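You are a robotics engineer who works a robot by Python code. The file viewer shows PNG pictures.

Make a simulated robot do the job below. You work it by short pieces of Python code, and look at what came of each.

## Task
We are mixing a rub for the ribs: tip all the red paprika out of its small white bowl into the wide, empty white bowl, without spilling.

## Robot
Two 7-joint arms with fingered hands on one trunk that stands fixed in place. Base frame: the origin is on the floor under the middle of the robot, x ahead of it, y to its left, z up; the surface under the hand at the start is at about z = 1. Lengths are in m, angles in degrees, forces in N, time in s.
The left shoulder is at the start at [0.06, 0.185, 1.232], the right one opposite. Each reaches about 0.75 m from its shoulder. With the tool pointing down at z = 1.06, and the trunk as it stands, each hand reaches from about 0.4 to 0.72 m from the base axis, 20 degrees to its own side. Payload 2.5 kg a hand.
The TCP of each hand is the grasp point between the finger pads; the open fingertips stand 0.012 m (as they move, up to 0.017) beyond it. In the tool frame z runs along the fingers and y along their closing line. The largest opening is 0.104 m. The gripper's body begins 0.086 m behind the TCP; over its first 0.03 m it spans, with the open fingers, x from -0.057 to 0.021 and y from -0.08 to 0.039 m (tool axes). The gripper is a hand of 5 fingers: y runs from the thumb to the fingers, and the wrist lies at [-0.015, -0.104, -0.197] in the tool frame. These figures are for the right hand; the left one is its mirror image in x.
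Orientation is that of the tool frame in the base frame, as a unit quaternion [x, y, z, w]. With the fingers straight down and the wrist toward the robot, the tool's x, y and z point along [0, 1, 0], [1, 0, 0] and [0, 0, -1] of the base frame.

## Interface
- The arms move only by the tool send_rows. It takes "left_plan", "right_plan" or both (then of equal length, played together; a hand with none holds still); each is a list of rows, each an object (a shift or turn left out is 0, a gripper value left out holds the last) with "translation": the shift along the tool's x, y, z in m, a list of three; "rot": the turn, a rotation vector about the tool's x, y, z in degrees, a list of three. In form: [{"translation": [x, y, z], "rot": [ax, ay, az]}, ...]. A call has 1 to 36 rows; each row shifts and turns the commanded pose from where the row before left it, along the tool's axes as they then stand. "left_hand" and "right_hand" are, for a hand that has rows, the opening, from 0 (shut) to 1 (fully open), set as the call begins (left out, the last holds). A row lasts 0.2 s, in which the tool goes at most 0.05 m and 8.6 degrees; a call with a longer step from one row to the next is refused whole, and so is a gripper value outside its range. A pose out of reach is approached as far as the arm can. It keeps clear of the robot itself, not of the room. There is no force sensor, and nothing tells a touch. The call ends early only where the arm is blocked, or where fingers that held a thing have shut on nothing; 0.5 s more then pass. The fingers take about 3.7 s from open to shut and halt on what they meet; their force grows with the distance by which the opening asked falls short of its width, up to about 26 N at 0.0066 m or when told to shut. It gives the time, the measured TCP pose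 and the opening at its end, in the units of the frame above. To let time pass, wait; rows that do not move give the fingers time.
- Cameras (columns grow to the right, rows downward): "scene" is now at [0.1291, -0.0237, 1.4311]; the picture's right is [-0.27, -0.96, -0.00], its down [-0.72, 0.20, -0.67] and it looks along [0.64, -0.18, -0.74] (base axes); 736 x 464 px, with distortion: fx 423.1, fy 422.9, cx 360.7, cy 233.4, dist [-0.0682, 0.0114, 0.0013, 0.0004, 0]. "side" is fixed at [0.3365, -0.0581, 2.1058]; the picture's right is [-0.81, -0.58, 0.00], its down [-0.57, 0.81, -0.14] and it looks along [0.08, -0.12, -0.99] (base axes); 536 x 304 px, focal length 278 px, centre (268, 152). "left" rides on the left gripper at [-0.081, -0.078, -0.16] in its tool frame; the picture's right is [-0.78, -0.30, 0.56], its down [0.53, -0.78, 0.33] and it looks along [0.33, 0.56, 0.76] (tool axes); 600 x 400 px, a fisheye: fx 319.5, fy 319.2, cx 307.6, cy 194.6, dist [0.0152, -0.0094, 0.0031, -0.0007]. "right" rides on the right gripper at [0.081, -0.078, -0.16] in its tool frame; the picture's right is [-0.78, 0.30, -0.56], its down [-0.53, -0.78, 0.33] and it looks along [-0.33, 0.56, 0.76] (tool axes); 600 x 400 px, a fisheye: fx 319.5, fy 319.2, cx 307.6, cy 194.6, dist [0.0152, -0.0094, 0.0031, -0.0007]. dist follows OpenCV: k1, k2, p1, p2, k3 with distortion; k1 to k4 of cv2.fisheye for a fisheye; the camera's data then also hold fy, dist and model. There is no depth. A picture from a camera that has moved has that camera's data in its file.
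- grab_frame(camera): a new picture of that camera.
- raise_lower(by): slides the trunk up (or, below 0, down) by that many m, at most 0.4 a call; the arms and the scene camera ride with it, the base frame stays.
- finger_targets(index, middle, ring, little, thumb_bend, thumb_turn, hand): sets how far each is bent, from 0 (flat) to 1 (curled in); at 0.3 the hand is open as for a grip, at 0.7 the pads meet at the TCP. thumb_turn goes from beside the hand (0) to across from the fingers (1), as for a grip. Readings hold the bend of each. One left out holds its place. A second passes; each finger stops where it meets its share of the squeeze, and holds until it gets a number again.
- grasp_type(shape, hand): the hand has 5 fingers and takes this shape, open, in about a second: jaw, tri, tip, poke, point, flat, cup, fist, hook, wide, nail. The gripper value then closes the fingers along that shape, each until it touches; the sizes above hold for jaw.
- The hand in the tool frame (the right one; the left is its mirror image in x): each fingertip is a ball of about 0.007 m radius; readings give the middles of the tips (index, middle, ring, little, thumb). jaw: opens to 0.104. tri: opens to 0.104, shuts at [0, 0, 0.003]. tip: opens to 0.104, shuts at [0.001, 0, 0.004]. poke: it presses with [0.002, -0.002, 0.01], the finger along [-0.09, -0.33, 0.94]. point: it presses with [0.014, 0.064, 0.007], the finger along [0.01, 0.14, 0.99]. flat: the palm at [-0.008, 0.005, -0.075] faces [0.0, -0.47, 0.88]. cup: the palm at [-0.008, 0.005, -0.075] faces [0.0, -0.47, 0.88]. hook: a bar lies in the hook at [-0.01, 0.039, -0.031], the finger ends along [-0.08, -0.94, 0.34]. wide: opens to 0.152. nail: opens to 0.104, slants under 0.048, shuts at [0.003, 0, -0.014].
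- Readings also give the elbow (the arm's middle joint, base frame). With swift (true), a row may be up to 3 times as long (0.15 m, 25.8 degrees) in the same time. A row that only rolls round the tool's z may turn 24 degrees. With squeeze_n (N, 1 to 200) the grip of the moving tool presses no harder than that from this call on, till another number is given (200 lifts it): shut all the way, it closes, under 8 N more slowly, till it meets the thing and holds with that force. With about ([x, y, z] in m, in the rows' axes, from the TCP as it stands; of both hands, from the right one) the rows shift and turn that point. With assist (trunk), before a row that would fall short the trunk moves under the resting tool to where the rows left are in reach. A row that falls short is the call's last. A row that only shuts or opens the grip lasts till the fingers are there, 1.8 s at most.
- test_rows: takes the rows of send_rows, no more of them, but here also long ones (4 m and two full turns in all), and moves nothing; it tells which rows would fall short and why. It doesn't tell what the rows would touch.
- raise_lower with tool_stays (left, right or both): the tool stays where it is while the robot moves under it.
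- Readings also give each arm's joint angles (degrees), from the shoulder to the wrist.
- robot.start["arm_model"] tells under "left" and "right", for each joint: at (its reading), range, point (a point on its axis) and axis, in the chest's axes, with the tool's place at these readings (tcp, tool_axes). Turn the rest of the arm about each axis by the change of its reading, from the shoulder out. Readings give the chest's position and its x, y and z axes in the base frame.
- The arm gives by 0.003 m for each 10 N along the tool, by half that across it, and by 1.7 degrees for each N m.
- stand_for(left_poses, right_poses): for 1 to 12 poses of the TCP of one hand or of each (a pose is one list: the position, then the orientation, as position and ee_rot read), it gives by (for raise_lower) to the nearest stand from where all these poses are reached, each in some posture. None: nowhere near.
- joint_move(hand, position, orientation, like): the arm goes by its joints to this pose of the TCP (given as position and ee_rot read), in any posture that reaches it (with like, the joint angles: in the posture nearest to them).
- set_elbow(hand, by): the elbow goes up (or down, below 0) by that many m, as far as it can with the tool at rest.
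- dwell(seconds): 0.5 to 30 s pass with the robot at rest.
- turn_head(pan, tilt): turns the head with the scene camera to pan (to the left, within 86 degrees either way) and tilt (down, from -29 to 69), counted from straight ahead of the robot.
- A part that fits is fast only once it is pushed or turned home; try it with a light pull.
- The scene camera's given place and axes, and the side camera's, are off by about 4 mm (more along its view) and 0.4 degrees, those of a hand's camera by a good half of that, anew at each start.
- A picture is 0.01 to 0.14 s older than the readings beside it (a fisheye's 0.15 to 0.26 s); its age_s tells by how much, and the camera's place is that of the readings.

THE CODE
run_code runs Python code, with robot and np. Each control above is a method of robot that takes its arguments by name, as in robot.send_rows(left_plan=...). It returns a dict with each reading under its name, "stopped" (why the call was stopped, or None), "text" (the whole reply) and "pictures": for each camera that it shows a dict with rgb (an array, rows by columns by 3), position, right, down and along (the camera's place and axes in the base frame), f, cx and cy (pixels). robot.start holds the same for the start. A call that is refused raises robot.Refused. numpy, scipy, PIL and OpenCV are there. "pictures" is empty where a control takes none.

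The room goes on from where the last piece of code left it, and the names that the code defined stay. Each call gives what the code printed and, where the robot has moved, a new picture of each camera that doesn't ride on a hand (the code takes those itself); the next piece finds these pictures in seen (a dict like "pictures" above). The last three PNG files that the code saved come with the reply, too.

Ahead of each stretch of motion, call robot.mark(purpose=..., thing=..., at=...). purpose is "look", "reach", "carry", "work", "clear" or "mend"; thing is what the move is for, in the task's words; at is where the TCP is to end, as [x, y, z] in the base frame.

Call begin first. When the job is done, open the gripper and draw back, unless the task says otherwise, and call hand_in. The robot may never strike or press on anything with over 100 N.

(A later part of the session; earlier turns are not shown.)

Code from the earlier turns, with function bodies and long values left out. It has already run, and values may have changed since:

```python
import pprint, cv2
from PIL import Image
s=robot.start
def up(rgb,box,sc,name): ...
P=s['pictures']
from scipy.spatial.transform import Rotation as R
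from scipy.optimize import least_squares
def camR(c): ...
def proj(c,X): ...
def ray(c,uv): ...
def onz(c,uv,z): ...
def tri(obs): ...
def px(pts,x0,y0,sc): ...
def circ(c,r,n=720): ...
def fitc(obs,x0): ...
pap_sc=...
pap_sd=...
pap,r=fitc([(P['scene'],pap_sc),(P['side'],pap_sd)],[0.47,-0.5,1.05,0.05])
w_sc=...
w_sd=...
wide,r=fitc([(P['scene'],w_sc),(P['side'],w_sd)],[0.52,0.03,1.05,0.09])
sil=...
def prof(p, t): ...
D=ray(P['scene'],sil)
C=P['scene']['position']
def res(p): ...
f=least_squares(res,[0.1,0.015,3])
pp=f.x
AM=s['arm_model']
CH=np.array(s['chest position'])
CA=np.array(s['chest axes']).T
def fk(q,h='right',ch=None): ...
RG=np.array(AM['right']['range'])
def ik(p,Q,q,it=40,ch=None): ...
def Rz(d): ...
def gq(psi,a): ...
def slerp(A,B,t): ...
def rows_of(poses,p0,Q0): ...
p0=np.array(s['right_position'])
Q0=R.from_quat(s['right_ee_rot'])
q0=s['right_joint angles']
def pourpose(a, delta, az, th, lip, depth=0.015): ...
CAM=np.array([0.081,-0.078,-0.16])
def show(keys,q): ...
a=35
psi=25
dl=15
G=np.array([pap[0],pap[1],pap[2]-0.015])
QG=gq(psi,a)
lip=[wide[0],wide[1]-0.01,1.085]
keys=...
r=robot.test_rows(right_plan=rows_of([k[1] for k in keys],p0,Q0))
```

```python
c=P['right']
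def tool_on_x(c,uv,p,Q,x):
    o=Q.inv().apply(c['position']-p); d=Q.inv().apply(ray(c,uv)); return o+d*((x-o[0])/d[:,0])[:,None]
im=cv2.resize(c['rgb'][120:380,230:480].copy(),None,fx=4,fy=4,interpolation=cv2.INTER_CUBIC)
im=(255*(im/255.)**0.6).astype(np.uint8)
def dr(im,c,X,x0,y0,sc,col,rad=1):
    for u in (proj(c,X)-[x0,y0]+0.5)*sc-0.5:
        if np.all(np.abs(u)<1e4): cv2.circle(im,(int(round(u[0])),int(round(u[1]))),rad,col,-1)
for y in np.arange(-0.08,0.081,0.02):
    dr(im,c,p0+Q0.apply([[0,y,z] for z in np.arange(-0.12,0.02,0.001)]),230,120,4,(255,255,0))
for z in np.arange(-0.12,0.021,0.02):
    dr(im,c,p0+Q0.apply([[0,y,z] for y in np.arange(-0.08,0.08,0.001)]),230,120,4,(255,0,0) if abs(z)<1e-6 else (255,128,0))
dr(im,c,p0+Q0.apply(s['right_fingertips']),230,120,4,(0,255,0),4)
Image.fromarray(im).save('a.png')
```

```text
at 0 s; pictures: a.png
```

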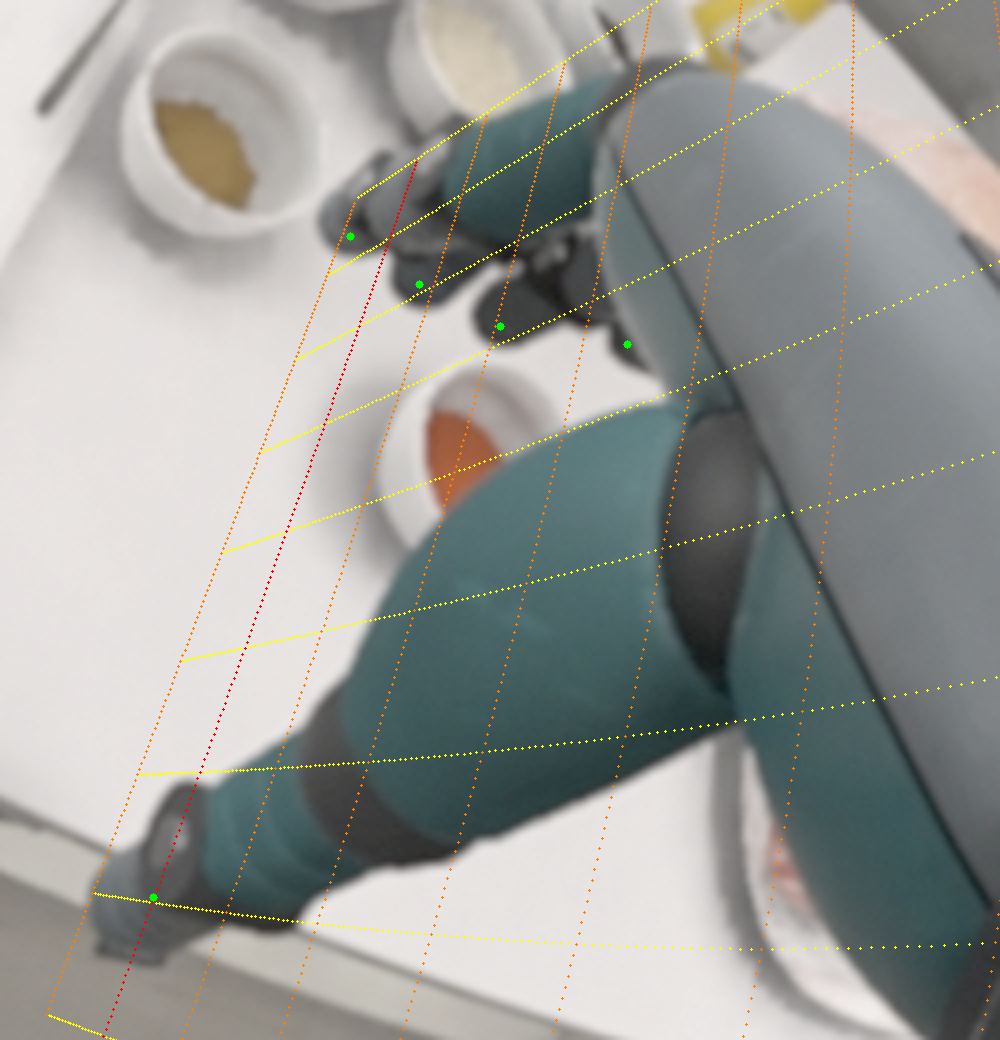

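```python
from scipy.interpolate import PchipInterpolator as PC, CubicSpline
pL=np.array(s['left_position']);QL=R.from_quat(s['left_ee_rot']);LT=pL+QL.apply(s['left_fingertips'])
def segd(X,a,b):
    t=np.clip((X-a)@(b-a)/((b-a)@(b-a)),0,1); return np.linalg.norm(X-a-t[:,None]*(b-a),axis=1).min()
CAMB=CAM-0.018*np.array([-0.33,0.56,0.76])
QG=gq(40,35)
qq=show([('pre',(G-QG.apply([0,0,0.09]),QG)),('g',(G,QG)),('lift',(G+[0,0,0.09],QG))],q0)
for dl in (15,25,35):
  for az0,az1 in ((90,125),(100,140),(120,155)):
    q=qq.copy(); p,Q=fk(q)[:2]; p1,Q1=pourpose(35,dl,az0,0,[wide[0],wide[1]-0.01,1.15])
    for t in np.linspace(0,1,16): q,e=ik(p+(p1-p)*t,slerp(Q,Q1,t),q)
    md=[];cz=[]
    for th in np.arange(0,136,5):
        az=az0+(az1-az0)*th/135; z=np.interp(th,[0,45,75,135],[1.15,1.105,1.08,1.08])
        p,Q=pourpose(35,dl,az,th,[wide[0],wide[1]-0.01,z]); q,e=ik(p,Q,q); pts=fk(q)[2]; cb=p+Q.apply(CAMB)
        md.append([segd(LT,pts[3],pts[5])-0.052,np.linalg.norm(LT-cb,axis=1).min()-0.035]); cz.append(cb[2]-0.027)
    print(dl,az0,az1,np.min(md,0).round(3),'cam low',np.round(cz[-4:],3),cb.round(2),q.round(0),round(e,4),pts[3].round(2),pts[5].round(2))
```

```text
pre [ 0.431 -0.575  1.094] [ 87. 101. -97.  69. 146. -33.   6.] e0.000 elb [ 0.03 -0.45  1.23] wr [ 0.23 -0.6   1.19] cam [ 0.316 -0.57   1.252]
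g [ 0.487 -0.528  1.042] [  86.   92. -106.   73.  157.  -18.   -0.] e0.000 elb [ 0.07 -0.46  1.23] wr [ 0.29 -0.56  1.14] cam [ 0.372 -0.522  1.2  ]
lift [ 0.487 -0.528  1.132] [ 88.  96. -88.  77. 119. -31.  35.] e0.000 elb [ 0.05 -0.46  1.23] wr [ 0.29 -0.56  1.23] cam [ 0.372 -0.522  1.29 ]
15 90 125 [0.032 0.047] cam low [1.079 1.062 1.045 1.028] [0.32 0.13 1.05] [ 115.  -19. -127.   95.   36.  -98.   58.] 0.0 [ 0.29 -0.08  1.32] [0.29 0.11 1.15]
15 100 140 [0.04  0.054] cam low [1.079 1.062 1.045 1.028] [0.31 0.08 1.05] [ 115.   -7. -128.  111.   18.  -93.   59.] 0.0 [ 0.31 -0.13  1.33] [0.28 0.05 1.15]
15 120 155 [0.052 0.064] cam low [1.079 1.062 1.045 1.028] [0.3  0.02 1.05] [ 110.   10. -127.  121.   -4.  -82.   52.] 0.0 [ 0.32 -0.22  1.31] [ 0.29 -0.01  1.15]
25 90 125 [0.047 0.048] cam low [1.062 1.046 1.03  1.014] [0.32 0.11 1.04] [ 113.  -16. -130.  101.   24. -100.   65.] 0.0 [ 0.3  -0.1   1.32] [0.29 0.08 1.14]
25 100 140 [0.059 0.054] cam low [1.062 1.046 1.03  1.014] [0.31 0.06 1.04] [ 111.   -2. -131.  115.    3.  -95.   63.] 0.0 [ 0.32 -0.16  1.32] [0.28 0.02 1.14]
25 120 155 [0.072 0.066] cam low [1.062 1.046 1.03  1.014] [0.31 0.   1.04] [  98.   21. -122.  122.  -23.  -75.   49.] 0.0 [ 0.32 -0.27  1.26] [ 0.29 -0.04  1.14]
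35 90 125 [0.061 0.049] cam low [1.043 1.028 1.013 0.999] [0.33 0.1  1.03] [ 111.  -14. -135.  105.   12. -103.   73.] 0.0 [ 0.31 -0.11  1.31] [0.29 0.06 1.11]
35 100 140 [0.08  0.054] cam low [1.043 1.028 1.013 0.999] [0.32 0.04 1.03] [ 108.    2. -135.  116.  -12.  -95.   69.] 0.0 [ 0.32 -0.18  1.3 ] [ 0.29 -0.01  1.11]
35 120 155 [0.094 0.067] cam low [1.043 1.028 1.013 0.999] [ 0.32 -0.01  1.03] [  90.   28. -118.  120.  -40.  -66.   55.] 0.0 [ 0.31 -0.3   1.22] [ 0.31 -0.07  1.11]
at 0 s; pictures: none, as the robot has not moved
```

```python
ST=dict(s)
def cur(): return np.array(ST['right_position']),R.from_quat(ST['right_ee_rot'])
def upd(r,pr=True):
    ST.update({k:v for k,v in r.items() if k!='pictures'})
    if pr: print({k:r.get(k) for k in ('t','stopped','right_position','right_ee_rot','right_grip_width','right_bend','right_fingertips','right_joint angles','right_elbow','chest position')})
    return r
def ease(n,ramp=0.3):
    t=np.linspace(0,1,2001); v=np.minimum(1,np.minimum(t,1-t)/ramp); v=np.sin(v*np.pi/2)+1e-3; u=np.cumsum(v); u=(u-u[0])/(u[-1]-u[0])
    return np.interp(np.arange(1,n+1)/n,t,u)
def bez(pts,u):
    pts=[np.array(p,float) for p in pts]
    while len(pts)>1: pts=[a+(b-a)*u for a,b in zip(pts,pts[1:])]
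    return pts[0]
def chk(rows):
    print('max step',round(max(np.linalg.norm(r['translation']) for r in rows),4),round(max(np.linalg.norm(r['rot']) for r in rows),2),len(rows))
def go(poses,**kw):
    rows=rows_of(poses,*cur()); chk(rows)
    return upd(robot.send_rows(right_plan=rows,**kw))
def grab(cam): return robot.grab_frame(camera=cam)['pictures'][cam]
PRE=G-QG.apply([0,0,0.08])
robot.mark(purpose='reach',thing='small white bowl of red paprika',at=[float(v) for v in G.round(3)])
upd(robot.grasp_type(shape='wide',hand='right'))
pc,Qc=cur()
poses=[(bez([pc,PRE-QG.apply([0,0,0.08]),PRE],u),slerp(Qc,QG,u)) for u in ease(16)]
r=go(poses)
print(r['text'])
H=grab('right'); up(H['rgb'],(0,0,600,400),2,'a.png')
```

```text
{'t': 0.9, 'stopped': None, 'right_position': [0.2556, -0.2862, 1.3433], 'right_ee_rot': [0.707, 0.707, 0.001, 0.0], 'right_grip_width': 0.1487, 'right_bend': [0.14, 0.17, 0.16, 0.04, 0.0, 1.0], 'right_fingertips': [[0.006, 0.0814, -0.0126], [-0.0118, 0.0808, -0.0112], [-0.0277, 0.0793, -0.0131], [-0.0447, 0.0731, -0.0339], [-0.001, -0.0828, -0.0134]], 'right_joint angles': [38.4, 131.9, 13.7, 108.1, 134.2, -88.9, 22.4], 'right_elbow': [-0.0394, -0.3855, 1.3893], 'chest position': [0.0028, -0.002, 1.2316]}
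max step 0.0509 5.83 16
Traceback (most recent call last):
  File "code9", line 26, in <module>
    r=go(poses)
  File "code9", line 19, in go
    return upd(robot.send_rows(right_plan=rows,**kw))
               ~~~~~~~~~~~~~~~^^^^^^^^^^^^^^^^^^^^^^
Refused: row 4 steps farther than a row can; nothing moved
at 1 s; pictures: scene, side
```

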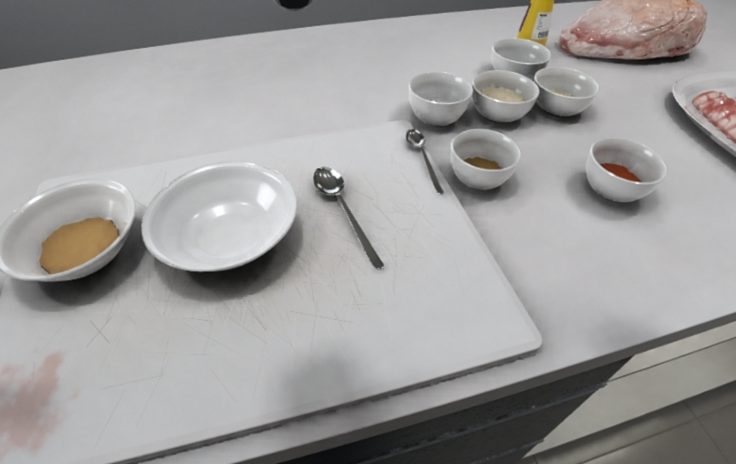

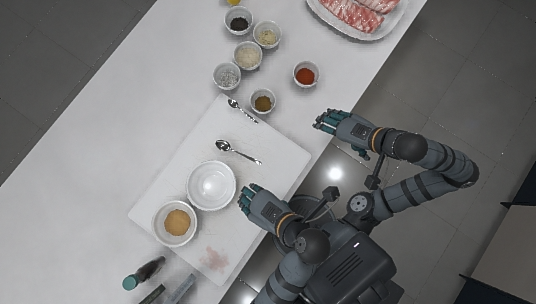

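```python
pc,Qc=cur()
poses=[(bez([pc,PRE-QG.apply([0,0,0.08]),PRE],u),slerp(Qc,QG,u)) for u in ease(18)]
t=robot.test_rows(right_plan=rows_of(poses,pc,Qc));print(t['text'])
assert 'every row is in reach' in t['text']
r=go(poses)
print(r['text'])
H=grab('right'); up(H['rgb'],(0,0,600,400),2,'a.png')
```

```text
every row is in reach
right fingertips at the last pose, as now bent (base frame): [[0.482, -0.636, 1.102], [0.476, -0.641, 1.087], [0.465, -0.647, 1.075], [0.442, -0.66, 1.072], [0.373, -0.513, 1.097]]
max step 0.0459 5.18 18
{'t': 5.6, 'stopped': None, 'right_position': [0.435, -0.5682, 1.0893], 'right_ee_rot': [0.833, 0.303, 0.435, -0.157], 'right_grip_width': 0.1521, 'right_bend': [0.14, 0.16, 0.13, 0.0, 0.0, 1.0], 'right_fingertips': [[0.0064, 0.0833, -0.0148], [-0.0111, 0.0837, -0.0129], [-0.0281, 0.0835, -0.0175], [-0.0462, 0.0787, -0.0374], [0.0001, -0.084, -0.015]], 'right_joint angles': [74.2, 101.5, -88.0, 72.5, 152.3, -29.4, 2.7], 'right_elbow': [0.028, -0.4557, 1.2418], 'chest position': [0.0031, -0.0036, 1.2316]}
t: 5.6
left_position: [0.3213, -0.0393, 1.393]
left_ee_rot: [0.706, 0.708, -0.001, 0.0]
left_grip_width: 0.1039
left_shape: jaw
left_bend: [0.3, 0.3, 0.3, 0.3, 0.3, 0.97]
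left_fingertips: [[-0.0064, 0.0585, 0.0035], [0.011, 0.0587, 0.0045], [0.0277, 0.0604, 0.0001], [0.0433, 0.0572, -0.0192], [0.0001, -0.0584, 0.0022]]
left_joint angles: [150.7, 8.0, -80.9, 74.9, 110.3, -107.2, 72.1]
left_elbow: [0.1916, 0.2025, 1.4697]
right_position: [0.435, -0.5682, 1.0893]
right_ee_rot: [0.833, 0.303, 0.435, -0.157]
right_grip_width: 0.1521
right_shape: wide
right_bend: [0.14, 0.16, 0.13, 0.0, 0.0, 1.0]
right_fingertips: [[0.0064, 0.0833, -0.0148], [-0.0111, 0.0837, -0.0129], [-0.0281, 0.0835, -0.0175], [-0.0462, 0.0787, -0.0374], [0.0001, -0.084, -0.015]]
right_joint angles: [74.2, 101.5, -88.0, 72.5, 152.3, -29.4, 2.7]
right_elbow: [0.028, -0.4557, 1.2418]
right joints allow a turn about the tool's z of: [90.0, -10.0]
trunk travel left (down, up): [-0.787, 0.063]
chest position: [0.0031, -0.0036, 1.2316]
chest axes: [[1.0, 0.0, -0.0021], [0.0, 1.0, 0.0028], [0.0021, -0.0028, 1.0]]
head pan, tilt: [-15.6, 48.0]
at 6 s; pictures: scene, side, a.png
```

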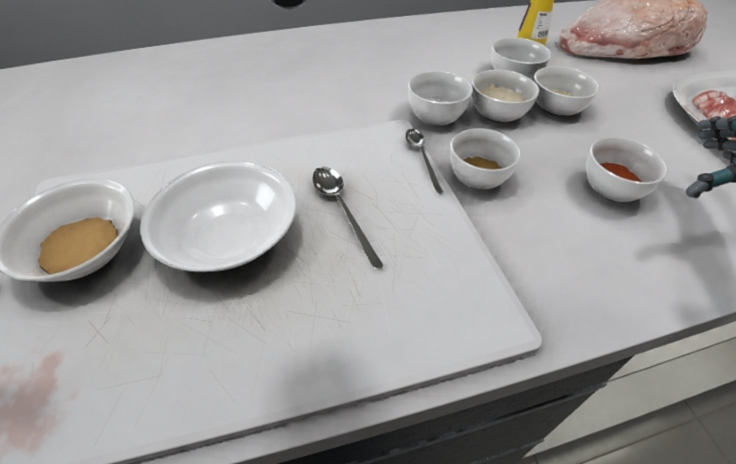

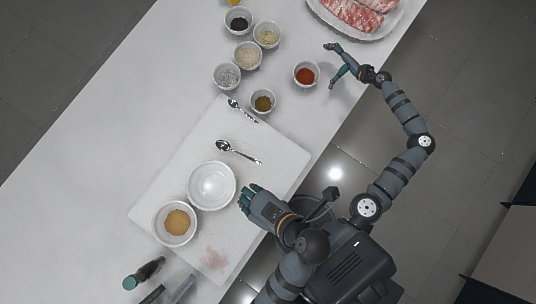

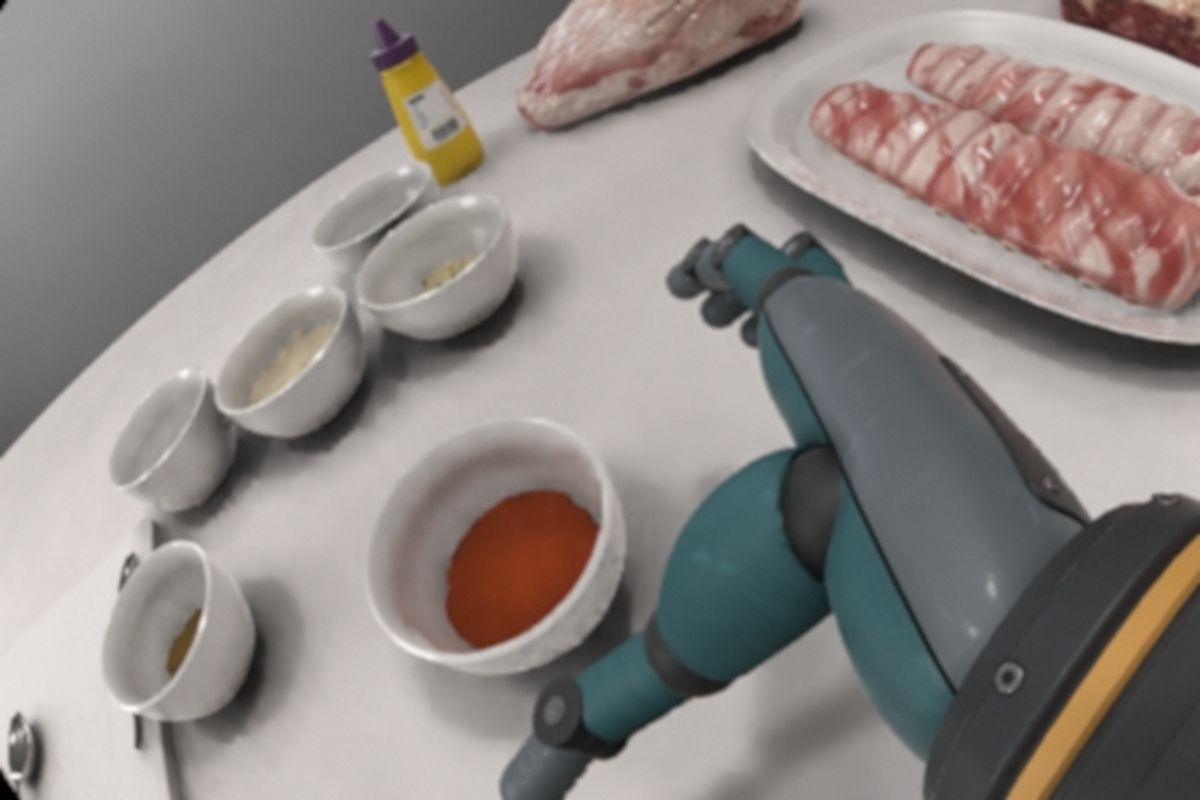

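```python
def crop(c,box,sc,g=1):
    x0,y0,x1,y1=box
    im=cv2.resize(np.ascontiguousarray(c['rgb'][y0:y1,x0:x1]),None,fx=sc,fy=sc,interpolation=cv2.INTER_CUBIC)
    return (255*(im/255.)**g).astype(np.uint8)
H1=H; S1=seen['scene']; D1=seen['side']
pc,Qc=cur(); tips=pc+Qc.apply(ST['right_fingertips'])
im=crop(H,(170,195,330,350),7); dr(im,H,circ(pap[:3],pap[3],60),170,195,7,(0,255,0),2); Image.fromarray(im).save('a.png')
im=crop(S1,(570,100,736,220),7,0.7); dr(im,S1,circ(pap[:3],pap[3],60),570,100,7,(0,255,0),2); dr(im,S1,tips,570,100,7,(255,0,0),3); Image.fromarray(im).save('b.png')
im=crop(D1,(280,30,370,105),12,0.7); dr(im,D1,circ(pap[:3],pap[3],60),280,30,12,(0,255,0),2); dr(im,D1,tips,280,30,12,(255,0,0),3); Image.fromarray(im).save('c.png')
print(H['position'],pc+Qc.apply(CAM),S1['position'])
```

```text
[ 0.3196 -0.5635  1.247 ] [ 0.3196293  -0.56260111  1.24710765] [ 0.1297 -0.0254  1.4304]
at 6 s; pictures: a.png, b.png, c.png
```

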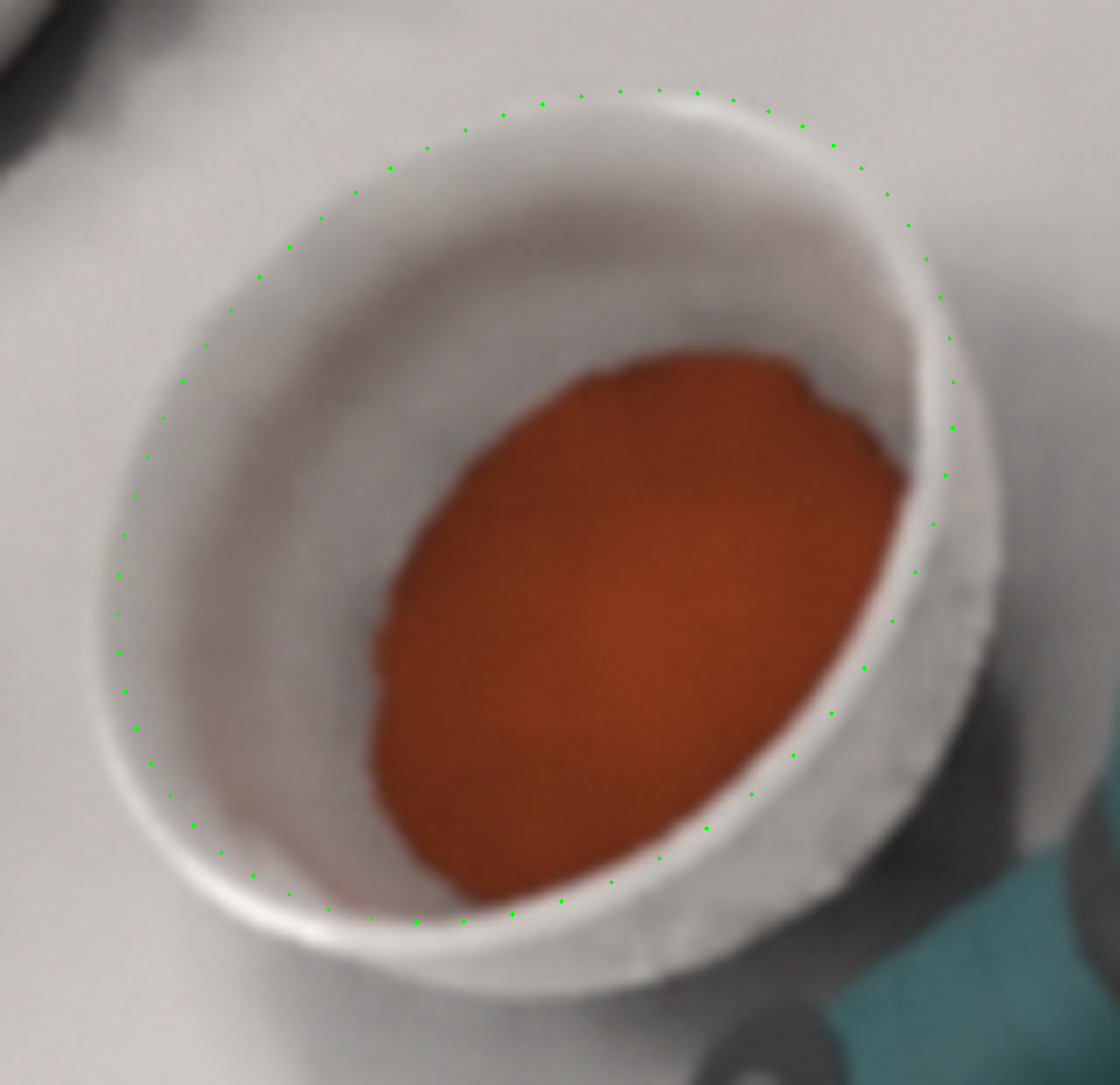

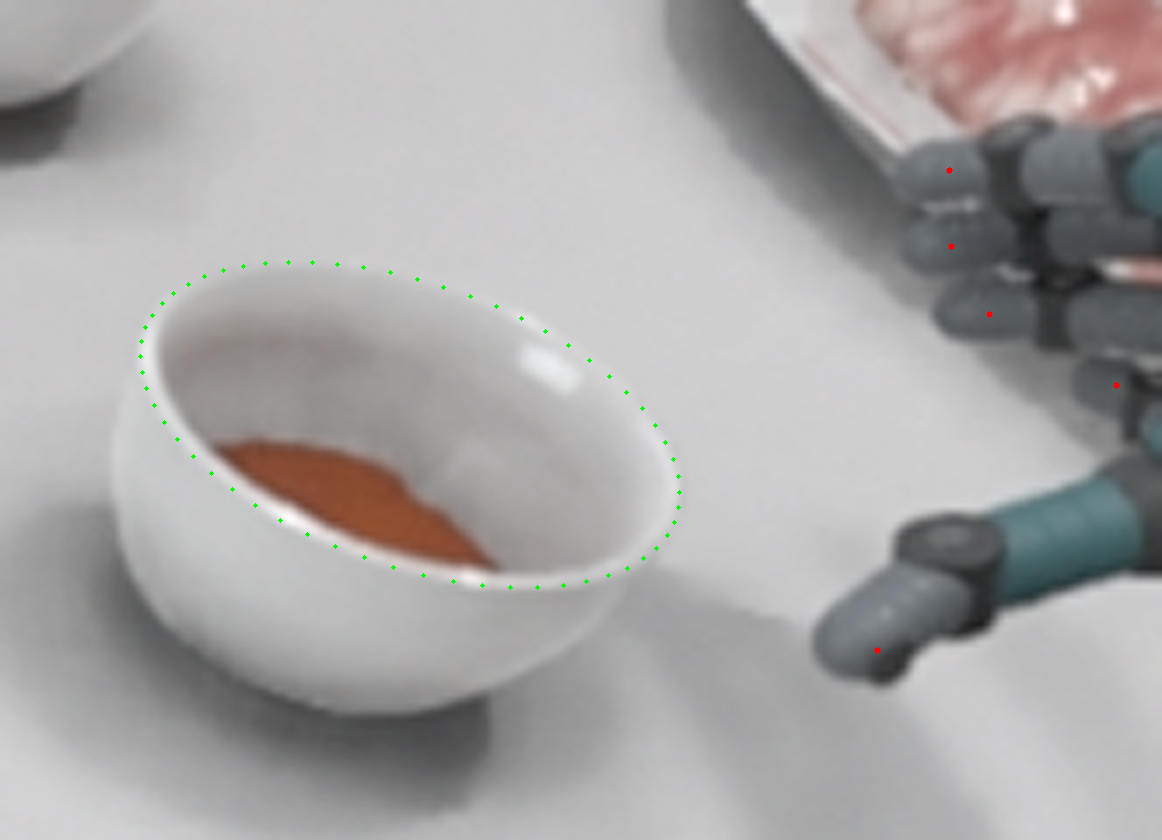

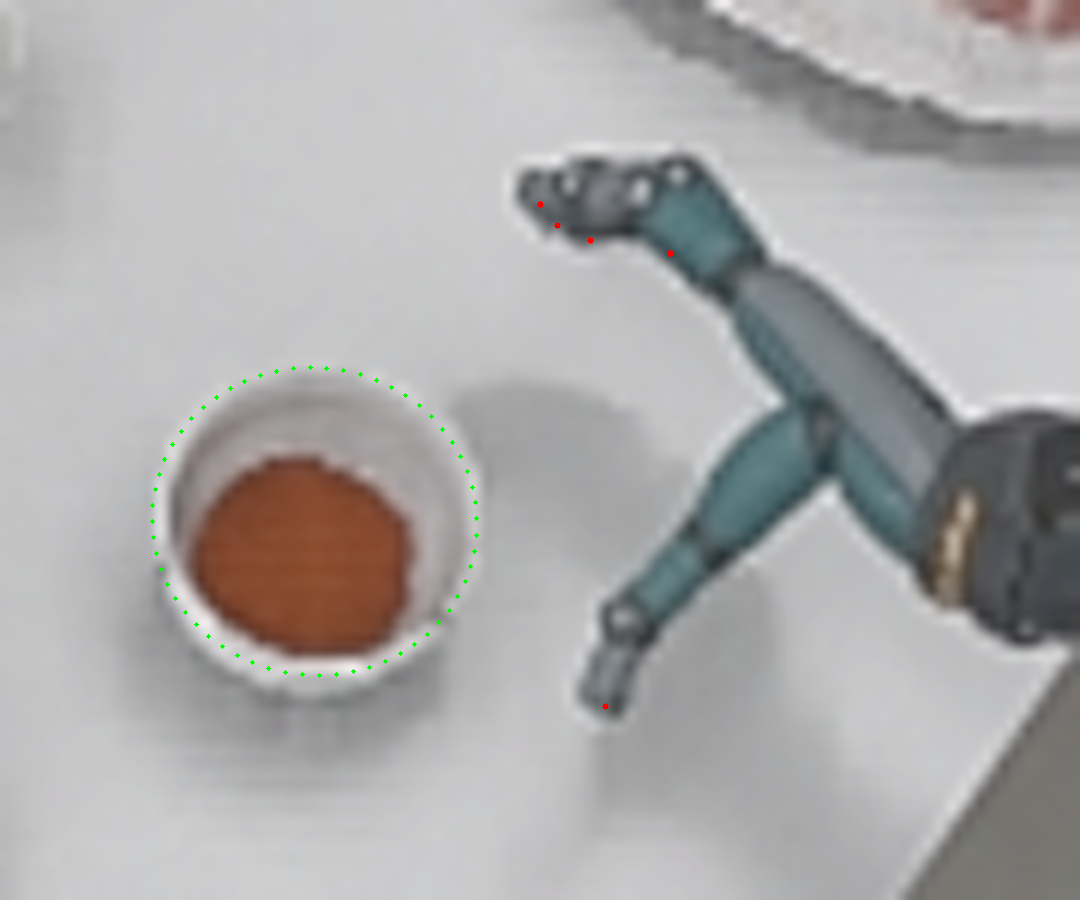

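```python
pap_h=px([(95,640),(100,730),(135,815),(190,885),(260,930),(340,952),(430,953),(520,930),(620,885),(720,815),(800,745),(870,655),(920,550),(948,440),(945,330),(915,240),(860,170),(780,118),(680,90),(580,95),(470,130),(370,180),(270,265),(200,335),(140,440),(108,540)],170,195,7)
S1c=dict(S1);S1c['cx']-=2.5;S1c['cy']-=0.3
Sc=dict(P['scene']);Sc['cx']-=2.5;Sc['cy']-=0.3
Dc=dict(D1);Dc['cy']-=1.0
for obs in ([(H1,pap_h),(Sc,pap_sc),(Dc,pap_sd)],[(H1,pap_h),(Sc,pap_sc)],[(H1,pap_h),(Dc,pap_sd)],[(H1,pap_h),(P['scene'],pap_sc),(P['side'],pap_sd)]):
    x,r=fitc(obs,pap);print(x.round(4),r.std())
pap2,r=fitc([(H1,pap_h),(Sc,pap_sc),(Dc,pap_sd)],pap);print(r)
silh=px([(985,400),(1003,520),(995,620),(960,720),(905,810),(840,888),(740,945),(640,982),(530,997),(430,985)],170,195,7)
for cam,sl in ((H1,silh),(Sc,sil)):
    D=ray(cam,sl);C=cam['position']
    print([ (int(t*1000),round(float(np.linalg.norm((C+D*((pap2[2]-t-C[2])/D[:,2])[:,None])[:,:2]-pap2[:2],axis=1).min())*1000,1)) for t in np.arange(0,0.061,0.005)])
for nm,a_,b_,c_ in [('thumb IP',(556,712),(950,545),(622,618)),('thumb end',(518,785),(835,648),(597,700)),('index end',(680,285),(915,178),(530,192))]:
    X,e=tri([(H1,px([a_],0,0,2)[0]),(S1c,px([b_],570,100,7)[0]),(Dc,px([c_],280,30,12)[0])]);print(nm,Qc.inv().apply(X-pc).round(4),e)
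print(tri([(H1,px([(815,398)],170,195,7)[0]),(S1c,px([(415,497)],570,100,7)[0])]))
```

```text
[ 0.4836 -0.5258  1.0609  0.054 ] 0.8677585831771909
[ 0.4834 -0.5258  1.061   0.0539] 0.9528927196423489
[ 0.4848 -0.5256  1.0598  0.0545] 0.8747010384356293
[ 0.4856 -0.5254  1.0589  0.0545] 0.8608778913421188
[-0.5  0.7  1.   1.6  1.6  1.2  0.5 -0.8 -1.7 -2.2 -1.4 -0.7 -0.4  0.4
  0.9  1.3  1.2  1.   1.1  0.5 -0.5 -0.5 -1.2 -0.3 -0.6 -0.8 -0.9 -1.2
 -1.3 -1.2 -0.8 -0.5 -0.4 -0.5  0.1 -0.8 -0.   0.8  0.7  0.5 -0.3 -0.9
  0.5  0.1 -0.3 -0.2 -0.1 -0.3 -0.1  0.   0.4  0.7  0.8  0.8  0.6]
[(0, 57.7), (5, 56.1), (10, 54.7), (15, 53.5), (20, 52.4), (25, 51.4), (30, 49.3), (35, 46.9), (40, 44.5), (45, 41.8), (50, 39.1), (55, 36.4), (60, 33.8)]
[(0, 56.8), (5, 54.4), (10, 52.2), (15, 50.2), (20, 49.4), (25, 48.9), (30, 47.5), (35, 45.3), (40, 43.0), (45, 39.8), (50, 35.8), (55, 29.0), (60, 22.2)]
thumb IP [ 0.0073 -0.0644 -0.0266] [array([0.1, 0.1]), array([-0.7, -0.2]), array([ 0.2, -0. ])]
thumb end [ 0.0015 -0.085  -0.0118] [array([1. , 1.9]), array([ 0.2, -0.3]), array([-0.2, -0.1])]
index end [ 0.0052  0.0855 -0.0114] [array([0.6, 2.1]), array([-0.2, -0.9]), array([ 0.1, -0.1])]
(array([ 0.49575694, -0.56105168,  1.02172602]), [array([0.9, 1. ]), array([-0.2, -0.7])])
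at 6 s; pictures: none, as the robot has not moved
```

```python
pap=np.array([0.484,-0.5257,1.060,0.054])
hd=np.array([np.cos(np.radians(40)),np.sin(np.radians(40)),0])
G=pap[:3]+[0,0,-0.015]+0.005*hd-QG.apply([0,0.0015,0]);print(G)
robot.mark(purpose='reach',thing='small white bowl of red paprika',at=[float(v) for v in G.round(3)])
pc,Qc=cur()
r=go([(pc+(G-pc)*u,slerp(Qc,QG,u)) for u in ease(7,0.45)],right_hand=0.87)
H=grab('right'); up(H['rgb'],(150,100,500,400),3,'a.png')
up(grab('scene')['rgb'],(550,100,736,240),6,'b.png')
up(grab('side')['rgb'],(275,40,355,110),12,'c.png')
```

```text
[ 0.48686604 -0.521337    1.045     ]
max step 0.0176 0.04 7
{'t': 7.5, 'stopped': None, 'right_position': [0.4881, -0.5221, 1.0445], 'right_ee_rot': [0.833, 0.303, 0.435, -0.157], 'right_grip_width': 0.1307, 'right_bend': [0.22, 0.22, 0.21, 0.12, 0.0, 1.0], 'right_fingertips': [[0.0063, 0.0719, -0.006], [-0.0106, 0.0733, -0.0045], [-0.0283, 0.0746, -0.0088], [-0.0447, 0.0703, -0.0283], [-0.0002, -0.0728, -0.0059]], 'right_joint angles': [72.0, 93.4, -92.3, 76.7, 154.5, -15.7, 2.5], 'right_elbow': [0.0622, -0.4573, 1.2316], 'chest position': [0.0036, -0.0035, 1.2316]}
at 7 s; pictures: scene, side, a.png, b.png, c.png
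```

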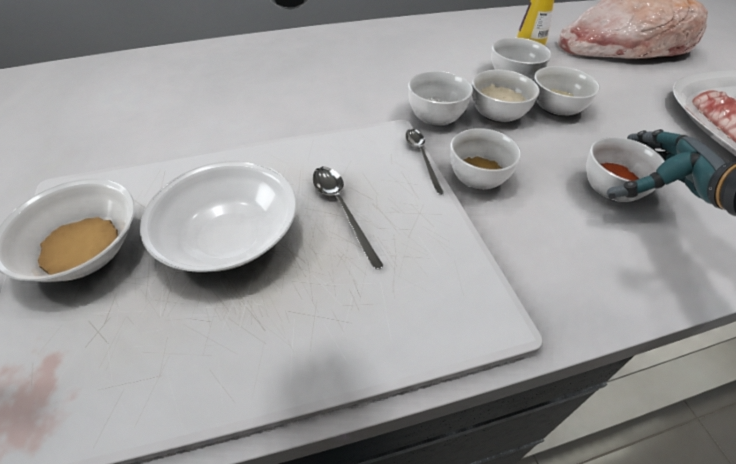

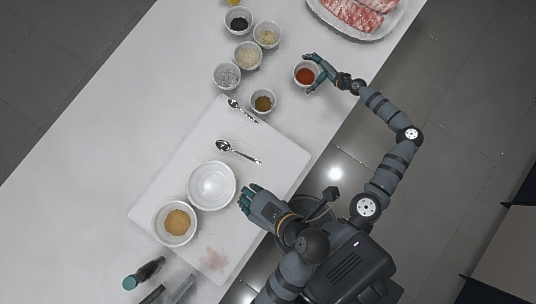

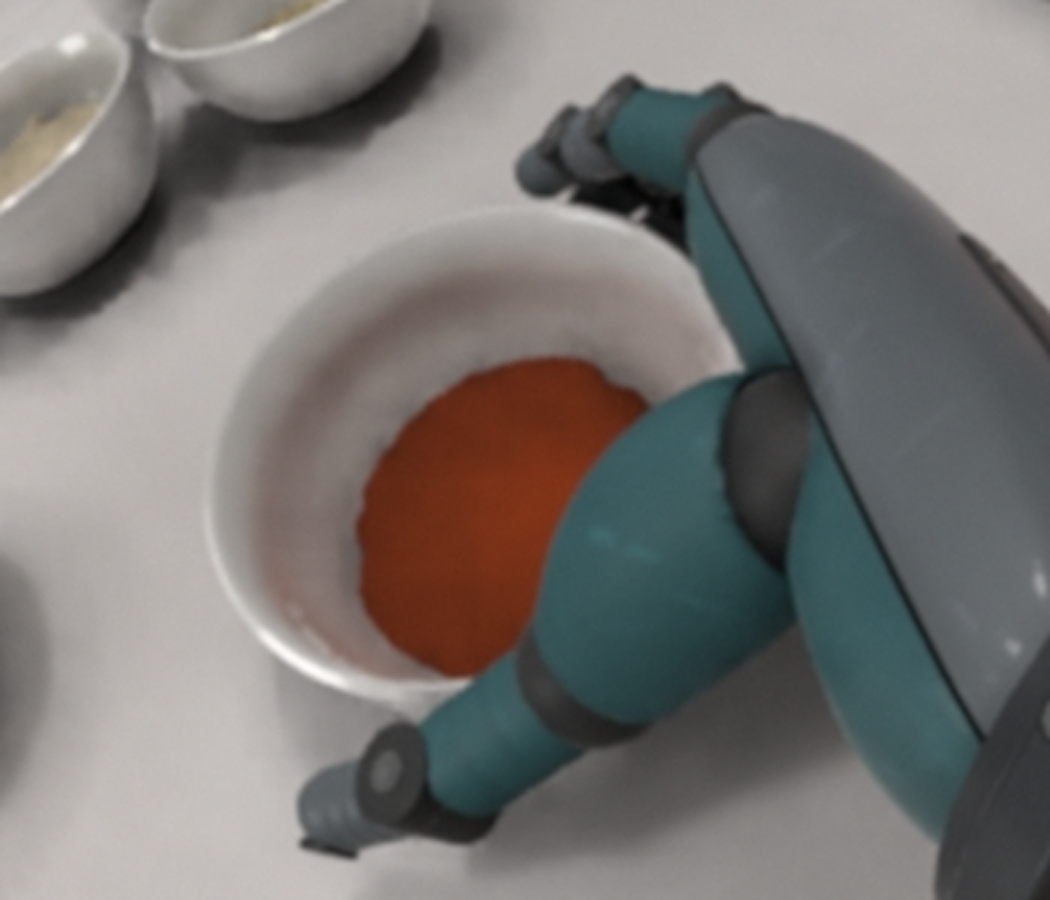

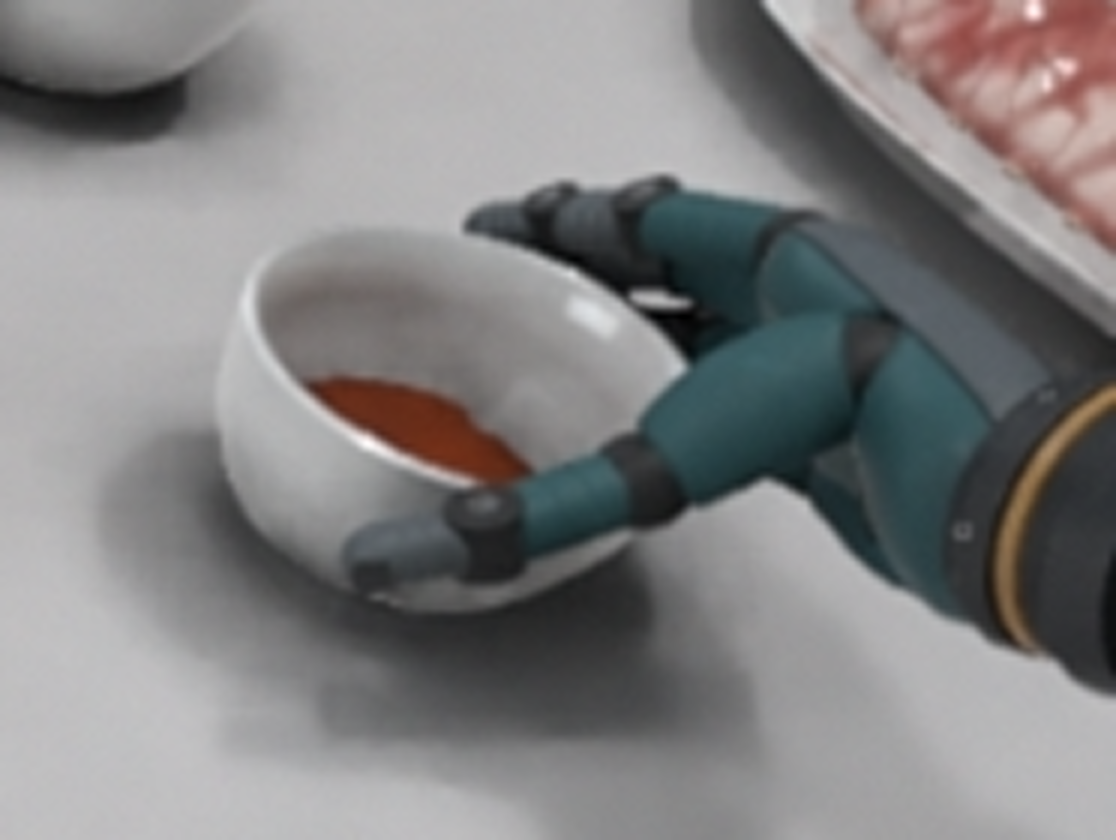

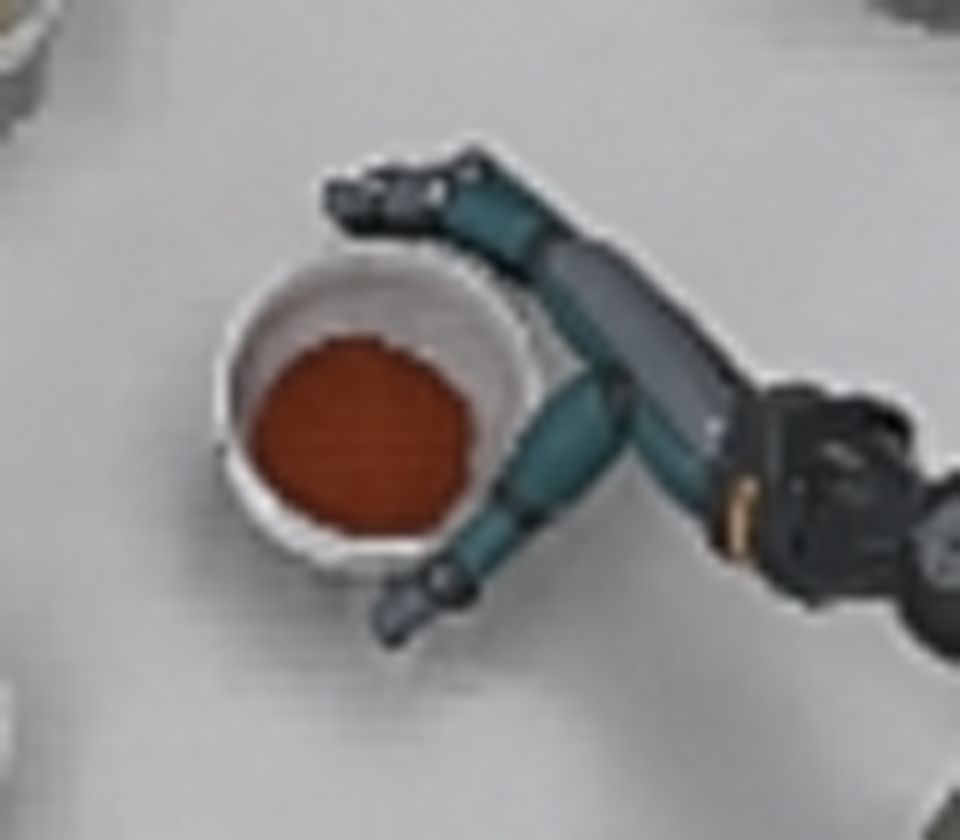

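```python
H2=H; S2=dict(seen['scene']);S2['cx']-=2.5;S2['cy']-=0.3
pc,Qc=cur(); tips=pc+Qc.apply(ST['right_fingertips'])
Bf=Rz(40).inv()
for nm,a_,b_,c_ in [('IP cap',(385,770),(487,503),(440,580)),('IP mid',(425,790),(487,535),(447,585)),('MCP',(580,690),(643,480),(510,510)),('end',(335,810),(378,555),(392,622))]:
    X,e=tri([(H2,px([a_],150,100,3)[0]),(S2,px([b_],550,100,6)[0]),(Dc,px([c_],275,40,12)[0])]);b=Bf.apply(X-pap[:3]);print(nm,Qc.inv().apply(X-pc).round(4),b.round(4),np.hypot(*b[:2]).round(4),e)
print(Bf.apply(tips-pap[:3]).round(4))
h2=px([(205,510),(222,420),(275,325),(350,260),(440,218),(540,203),(630,222),(695,275),(735,350),(215,575),(255,637),(320,682),(390,702)],150,100,3)
x,r=fitc([(H1,pap_h),(H2,h2),(Sc,pap_sc),(Dc,pap_sd)],pap);print(x,r.std())
x,r=fitc([(H1,pap_h),(H2,h2)],pap);print(x,r.std())
im=crop(H2,(200,130,420,400),4); dr(im,H2,circ(pap[:3],pap[3],90),200,130,4,(0,255,0),2); dr(im,H2,tips,200,130,4,(255,0,0),3);Image.fromarray(im).save('a.png')
```

```text
IP cap [ 0.0069 -0.0659 -0.028 ] [-0.0135  0.0661  0.0061] 0.0675 [array([-1.7,  1.1]), array([-1. ,  0.5]), array([ 0.3, -0.4])]
IP mid [-0.0015 -0.0658 -0.0266] [-0.0171  0.066  -0.0016] 0.0682 [array([-1.8, -0.5]), array([-0.8,  0.5]), array([ 0.4, -0.2])]
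MCP [-0.0032 -0.047  -0.053 ] [-0.0398  0.0472  0.0121] 0.0617 [array([-4.6, -1.9]), array([-2. ,  0.8]), array([ 1. , -0.3])]
end [ 0.0012 -0.0735 -0.0063] [ 0.0011  0.0737 -0.0111] 0.0737 [array([-0.7,  0.6]), array([-0.6,  0.2]), array([ 0.2, -0.2])]
[[ 0.004  -0.0718 -0.0068]
 [-0.0044 -0.0732 -0.0215]
 [-0.0181 -0.0745 -0.0335]
 [-0.0434 -0.0701 -0.0358]
 [ 0.0006  0.0729 -0.0124]]
[ 0.48335277 -0.52636433  1.06129619  0.05406228] 1.0165020334869208
[ 0.4800291  -0.52673185  1.0652725   0.05287235] 0.9929799617669748
at 7 s; pictures: a.png
```

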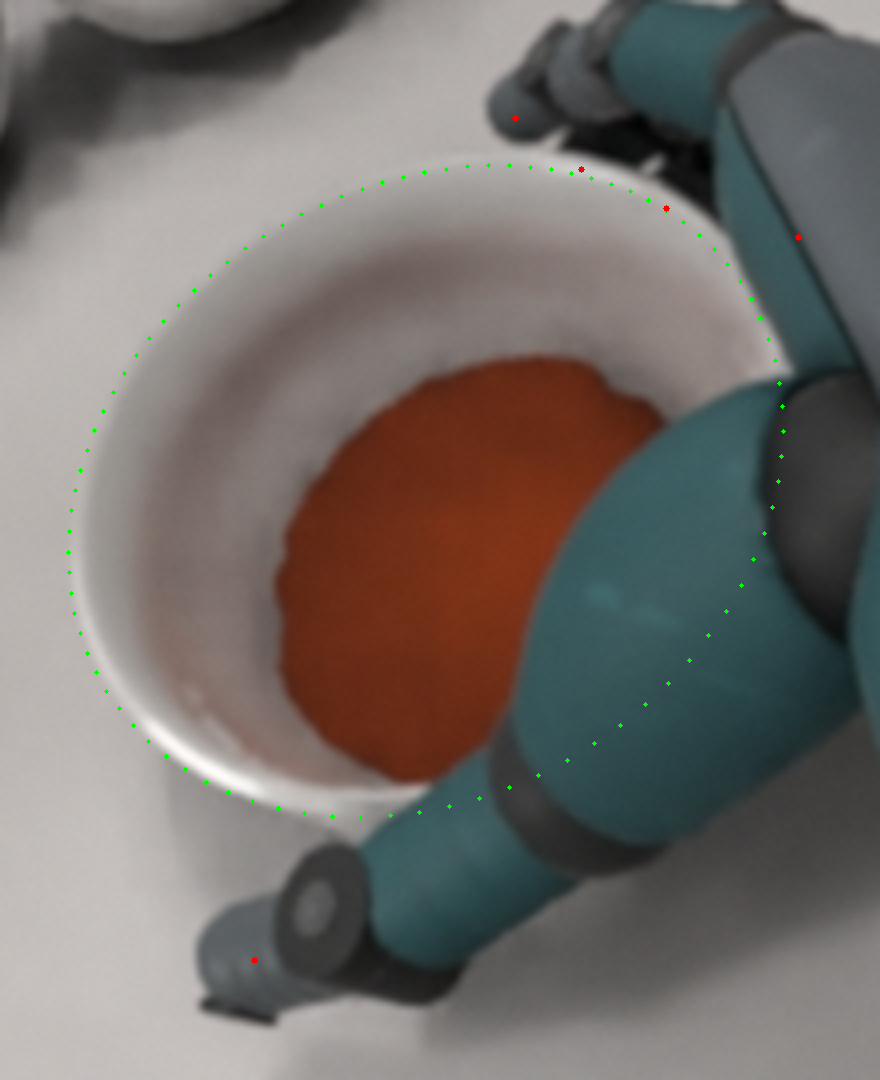

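```python
Z=dict(translation=[0,0,0],rot=[0,0,0])
r=upd(robot.send_rows(right_plan=[Z],right_hand=0.5,squeeze_n=16))
H=grab('right'); up(H['rgb'],(150,100,500,400),3,'a.png')
up(grab('scene')['rgb'],(550,100,736,240),6,'b.png')
up(grab('side')['rgb'],(275,40,355,110),12,'c.png')
```

```text
{'t': 9.0, 'stopped': None, 'right_position': [0.4856, -0.5229, 1.0453], 'right_ee_rot': [0.833, 0.303, 0.435, -0.157], 'right_grip_width': 0.119, 'right_bend': [0.29, 0.35, 0.35, 0.36, 0.35, 1.0], 'right_fingertips': [[0.0064, 0.0614, 0.0013], [-0.0112, 0.0534, 0.0044], [-0.0258, 0.0533, 0.0005], [-0.0426, 0.0531, -0.017], [0.0001, -0.063, -0.002]], 'right_joint angles': [72.0, 93.4, -92.2, 76.6, 154.5, -15.8, 2.5], 'right_elbow': [0.0622, -0.4573, 1.2316], 'chest position': [0.003, -0.0032, 1.2316]}
at 9 s; pictures: scene, side, a.png, b.png, c.png
```

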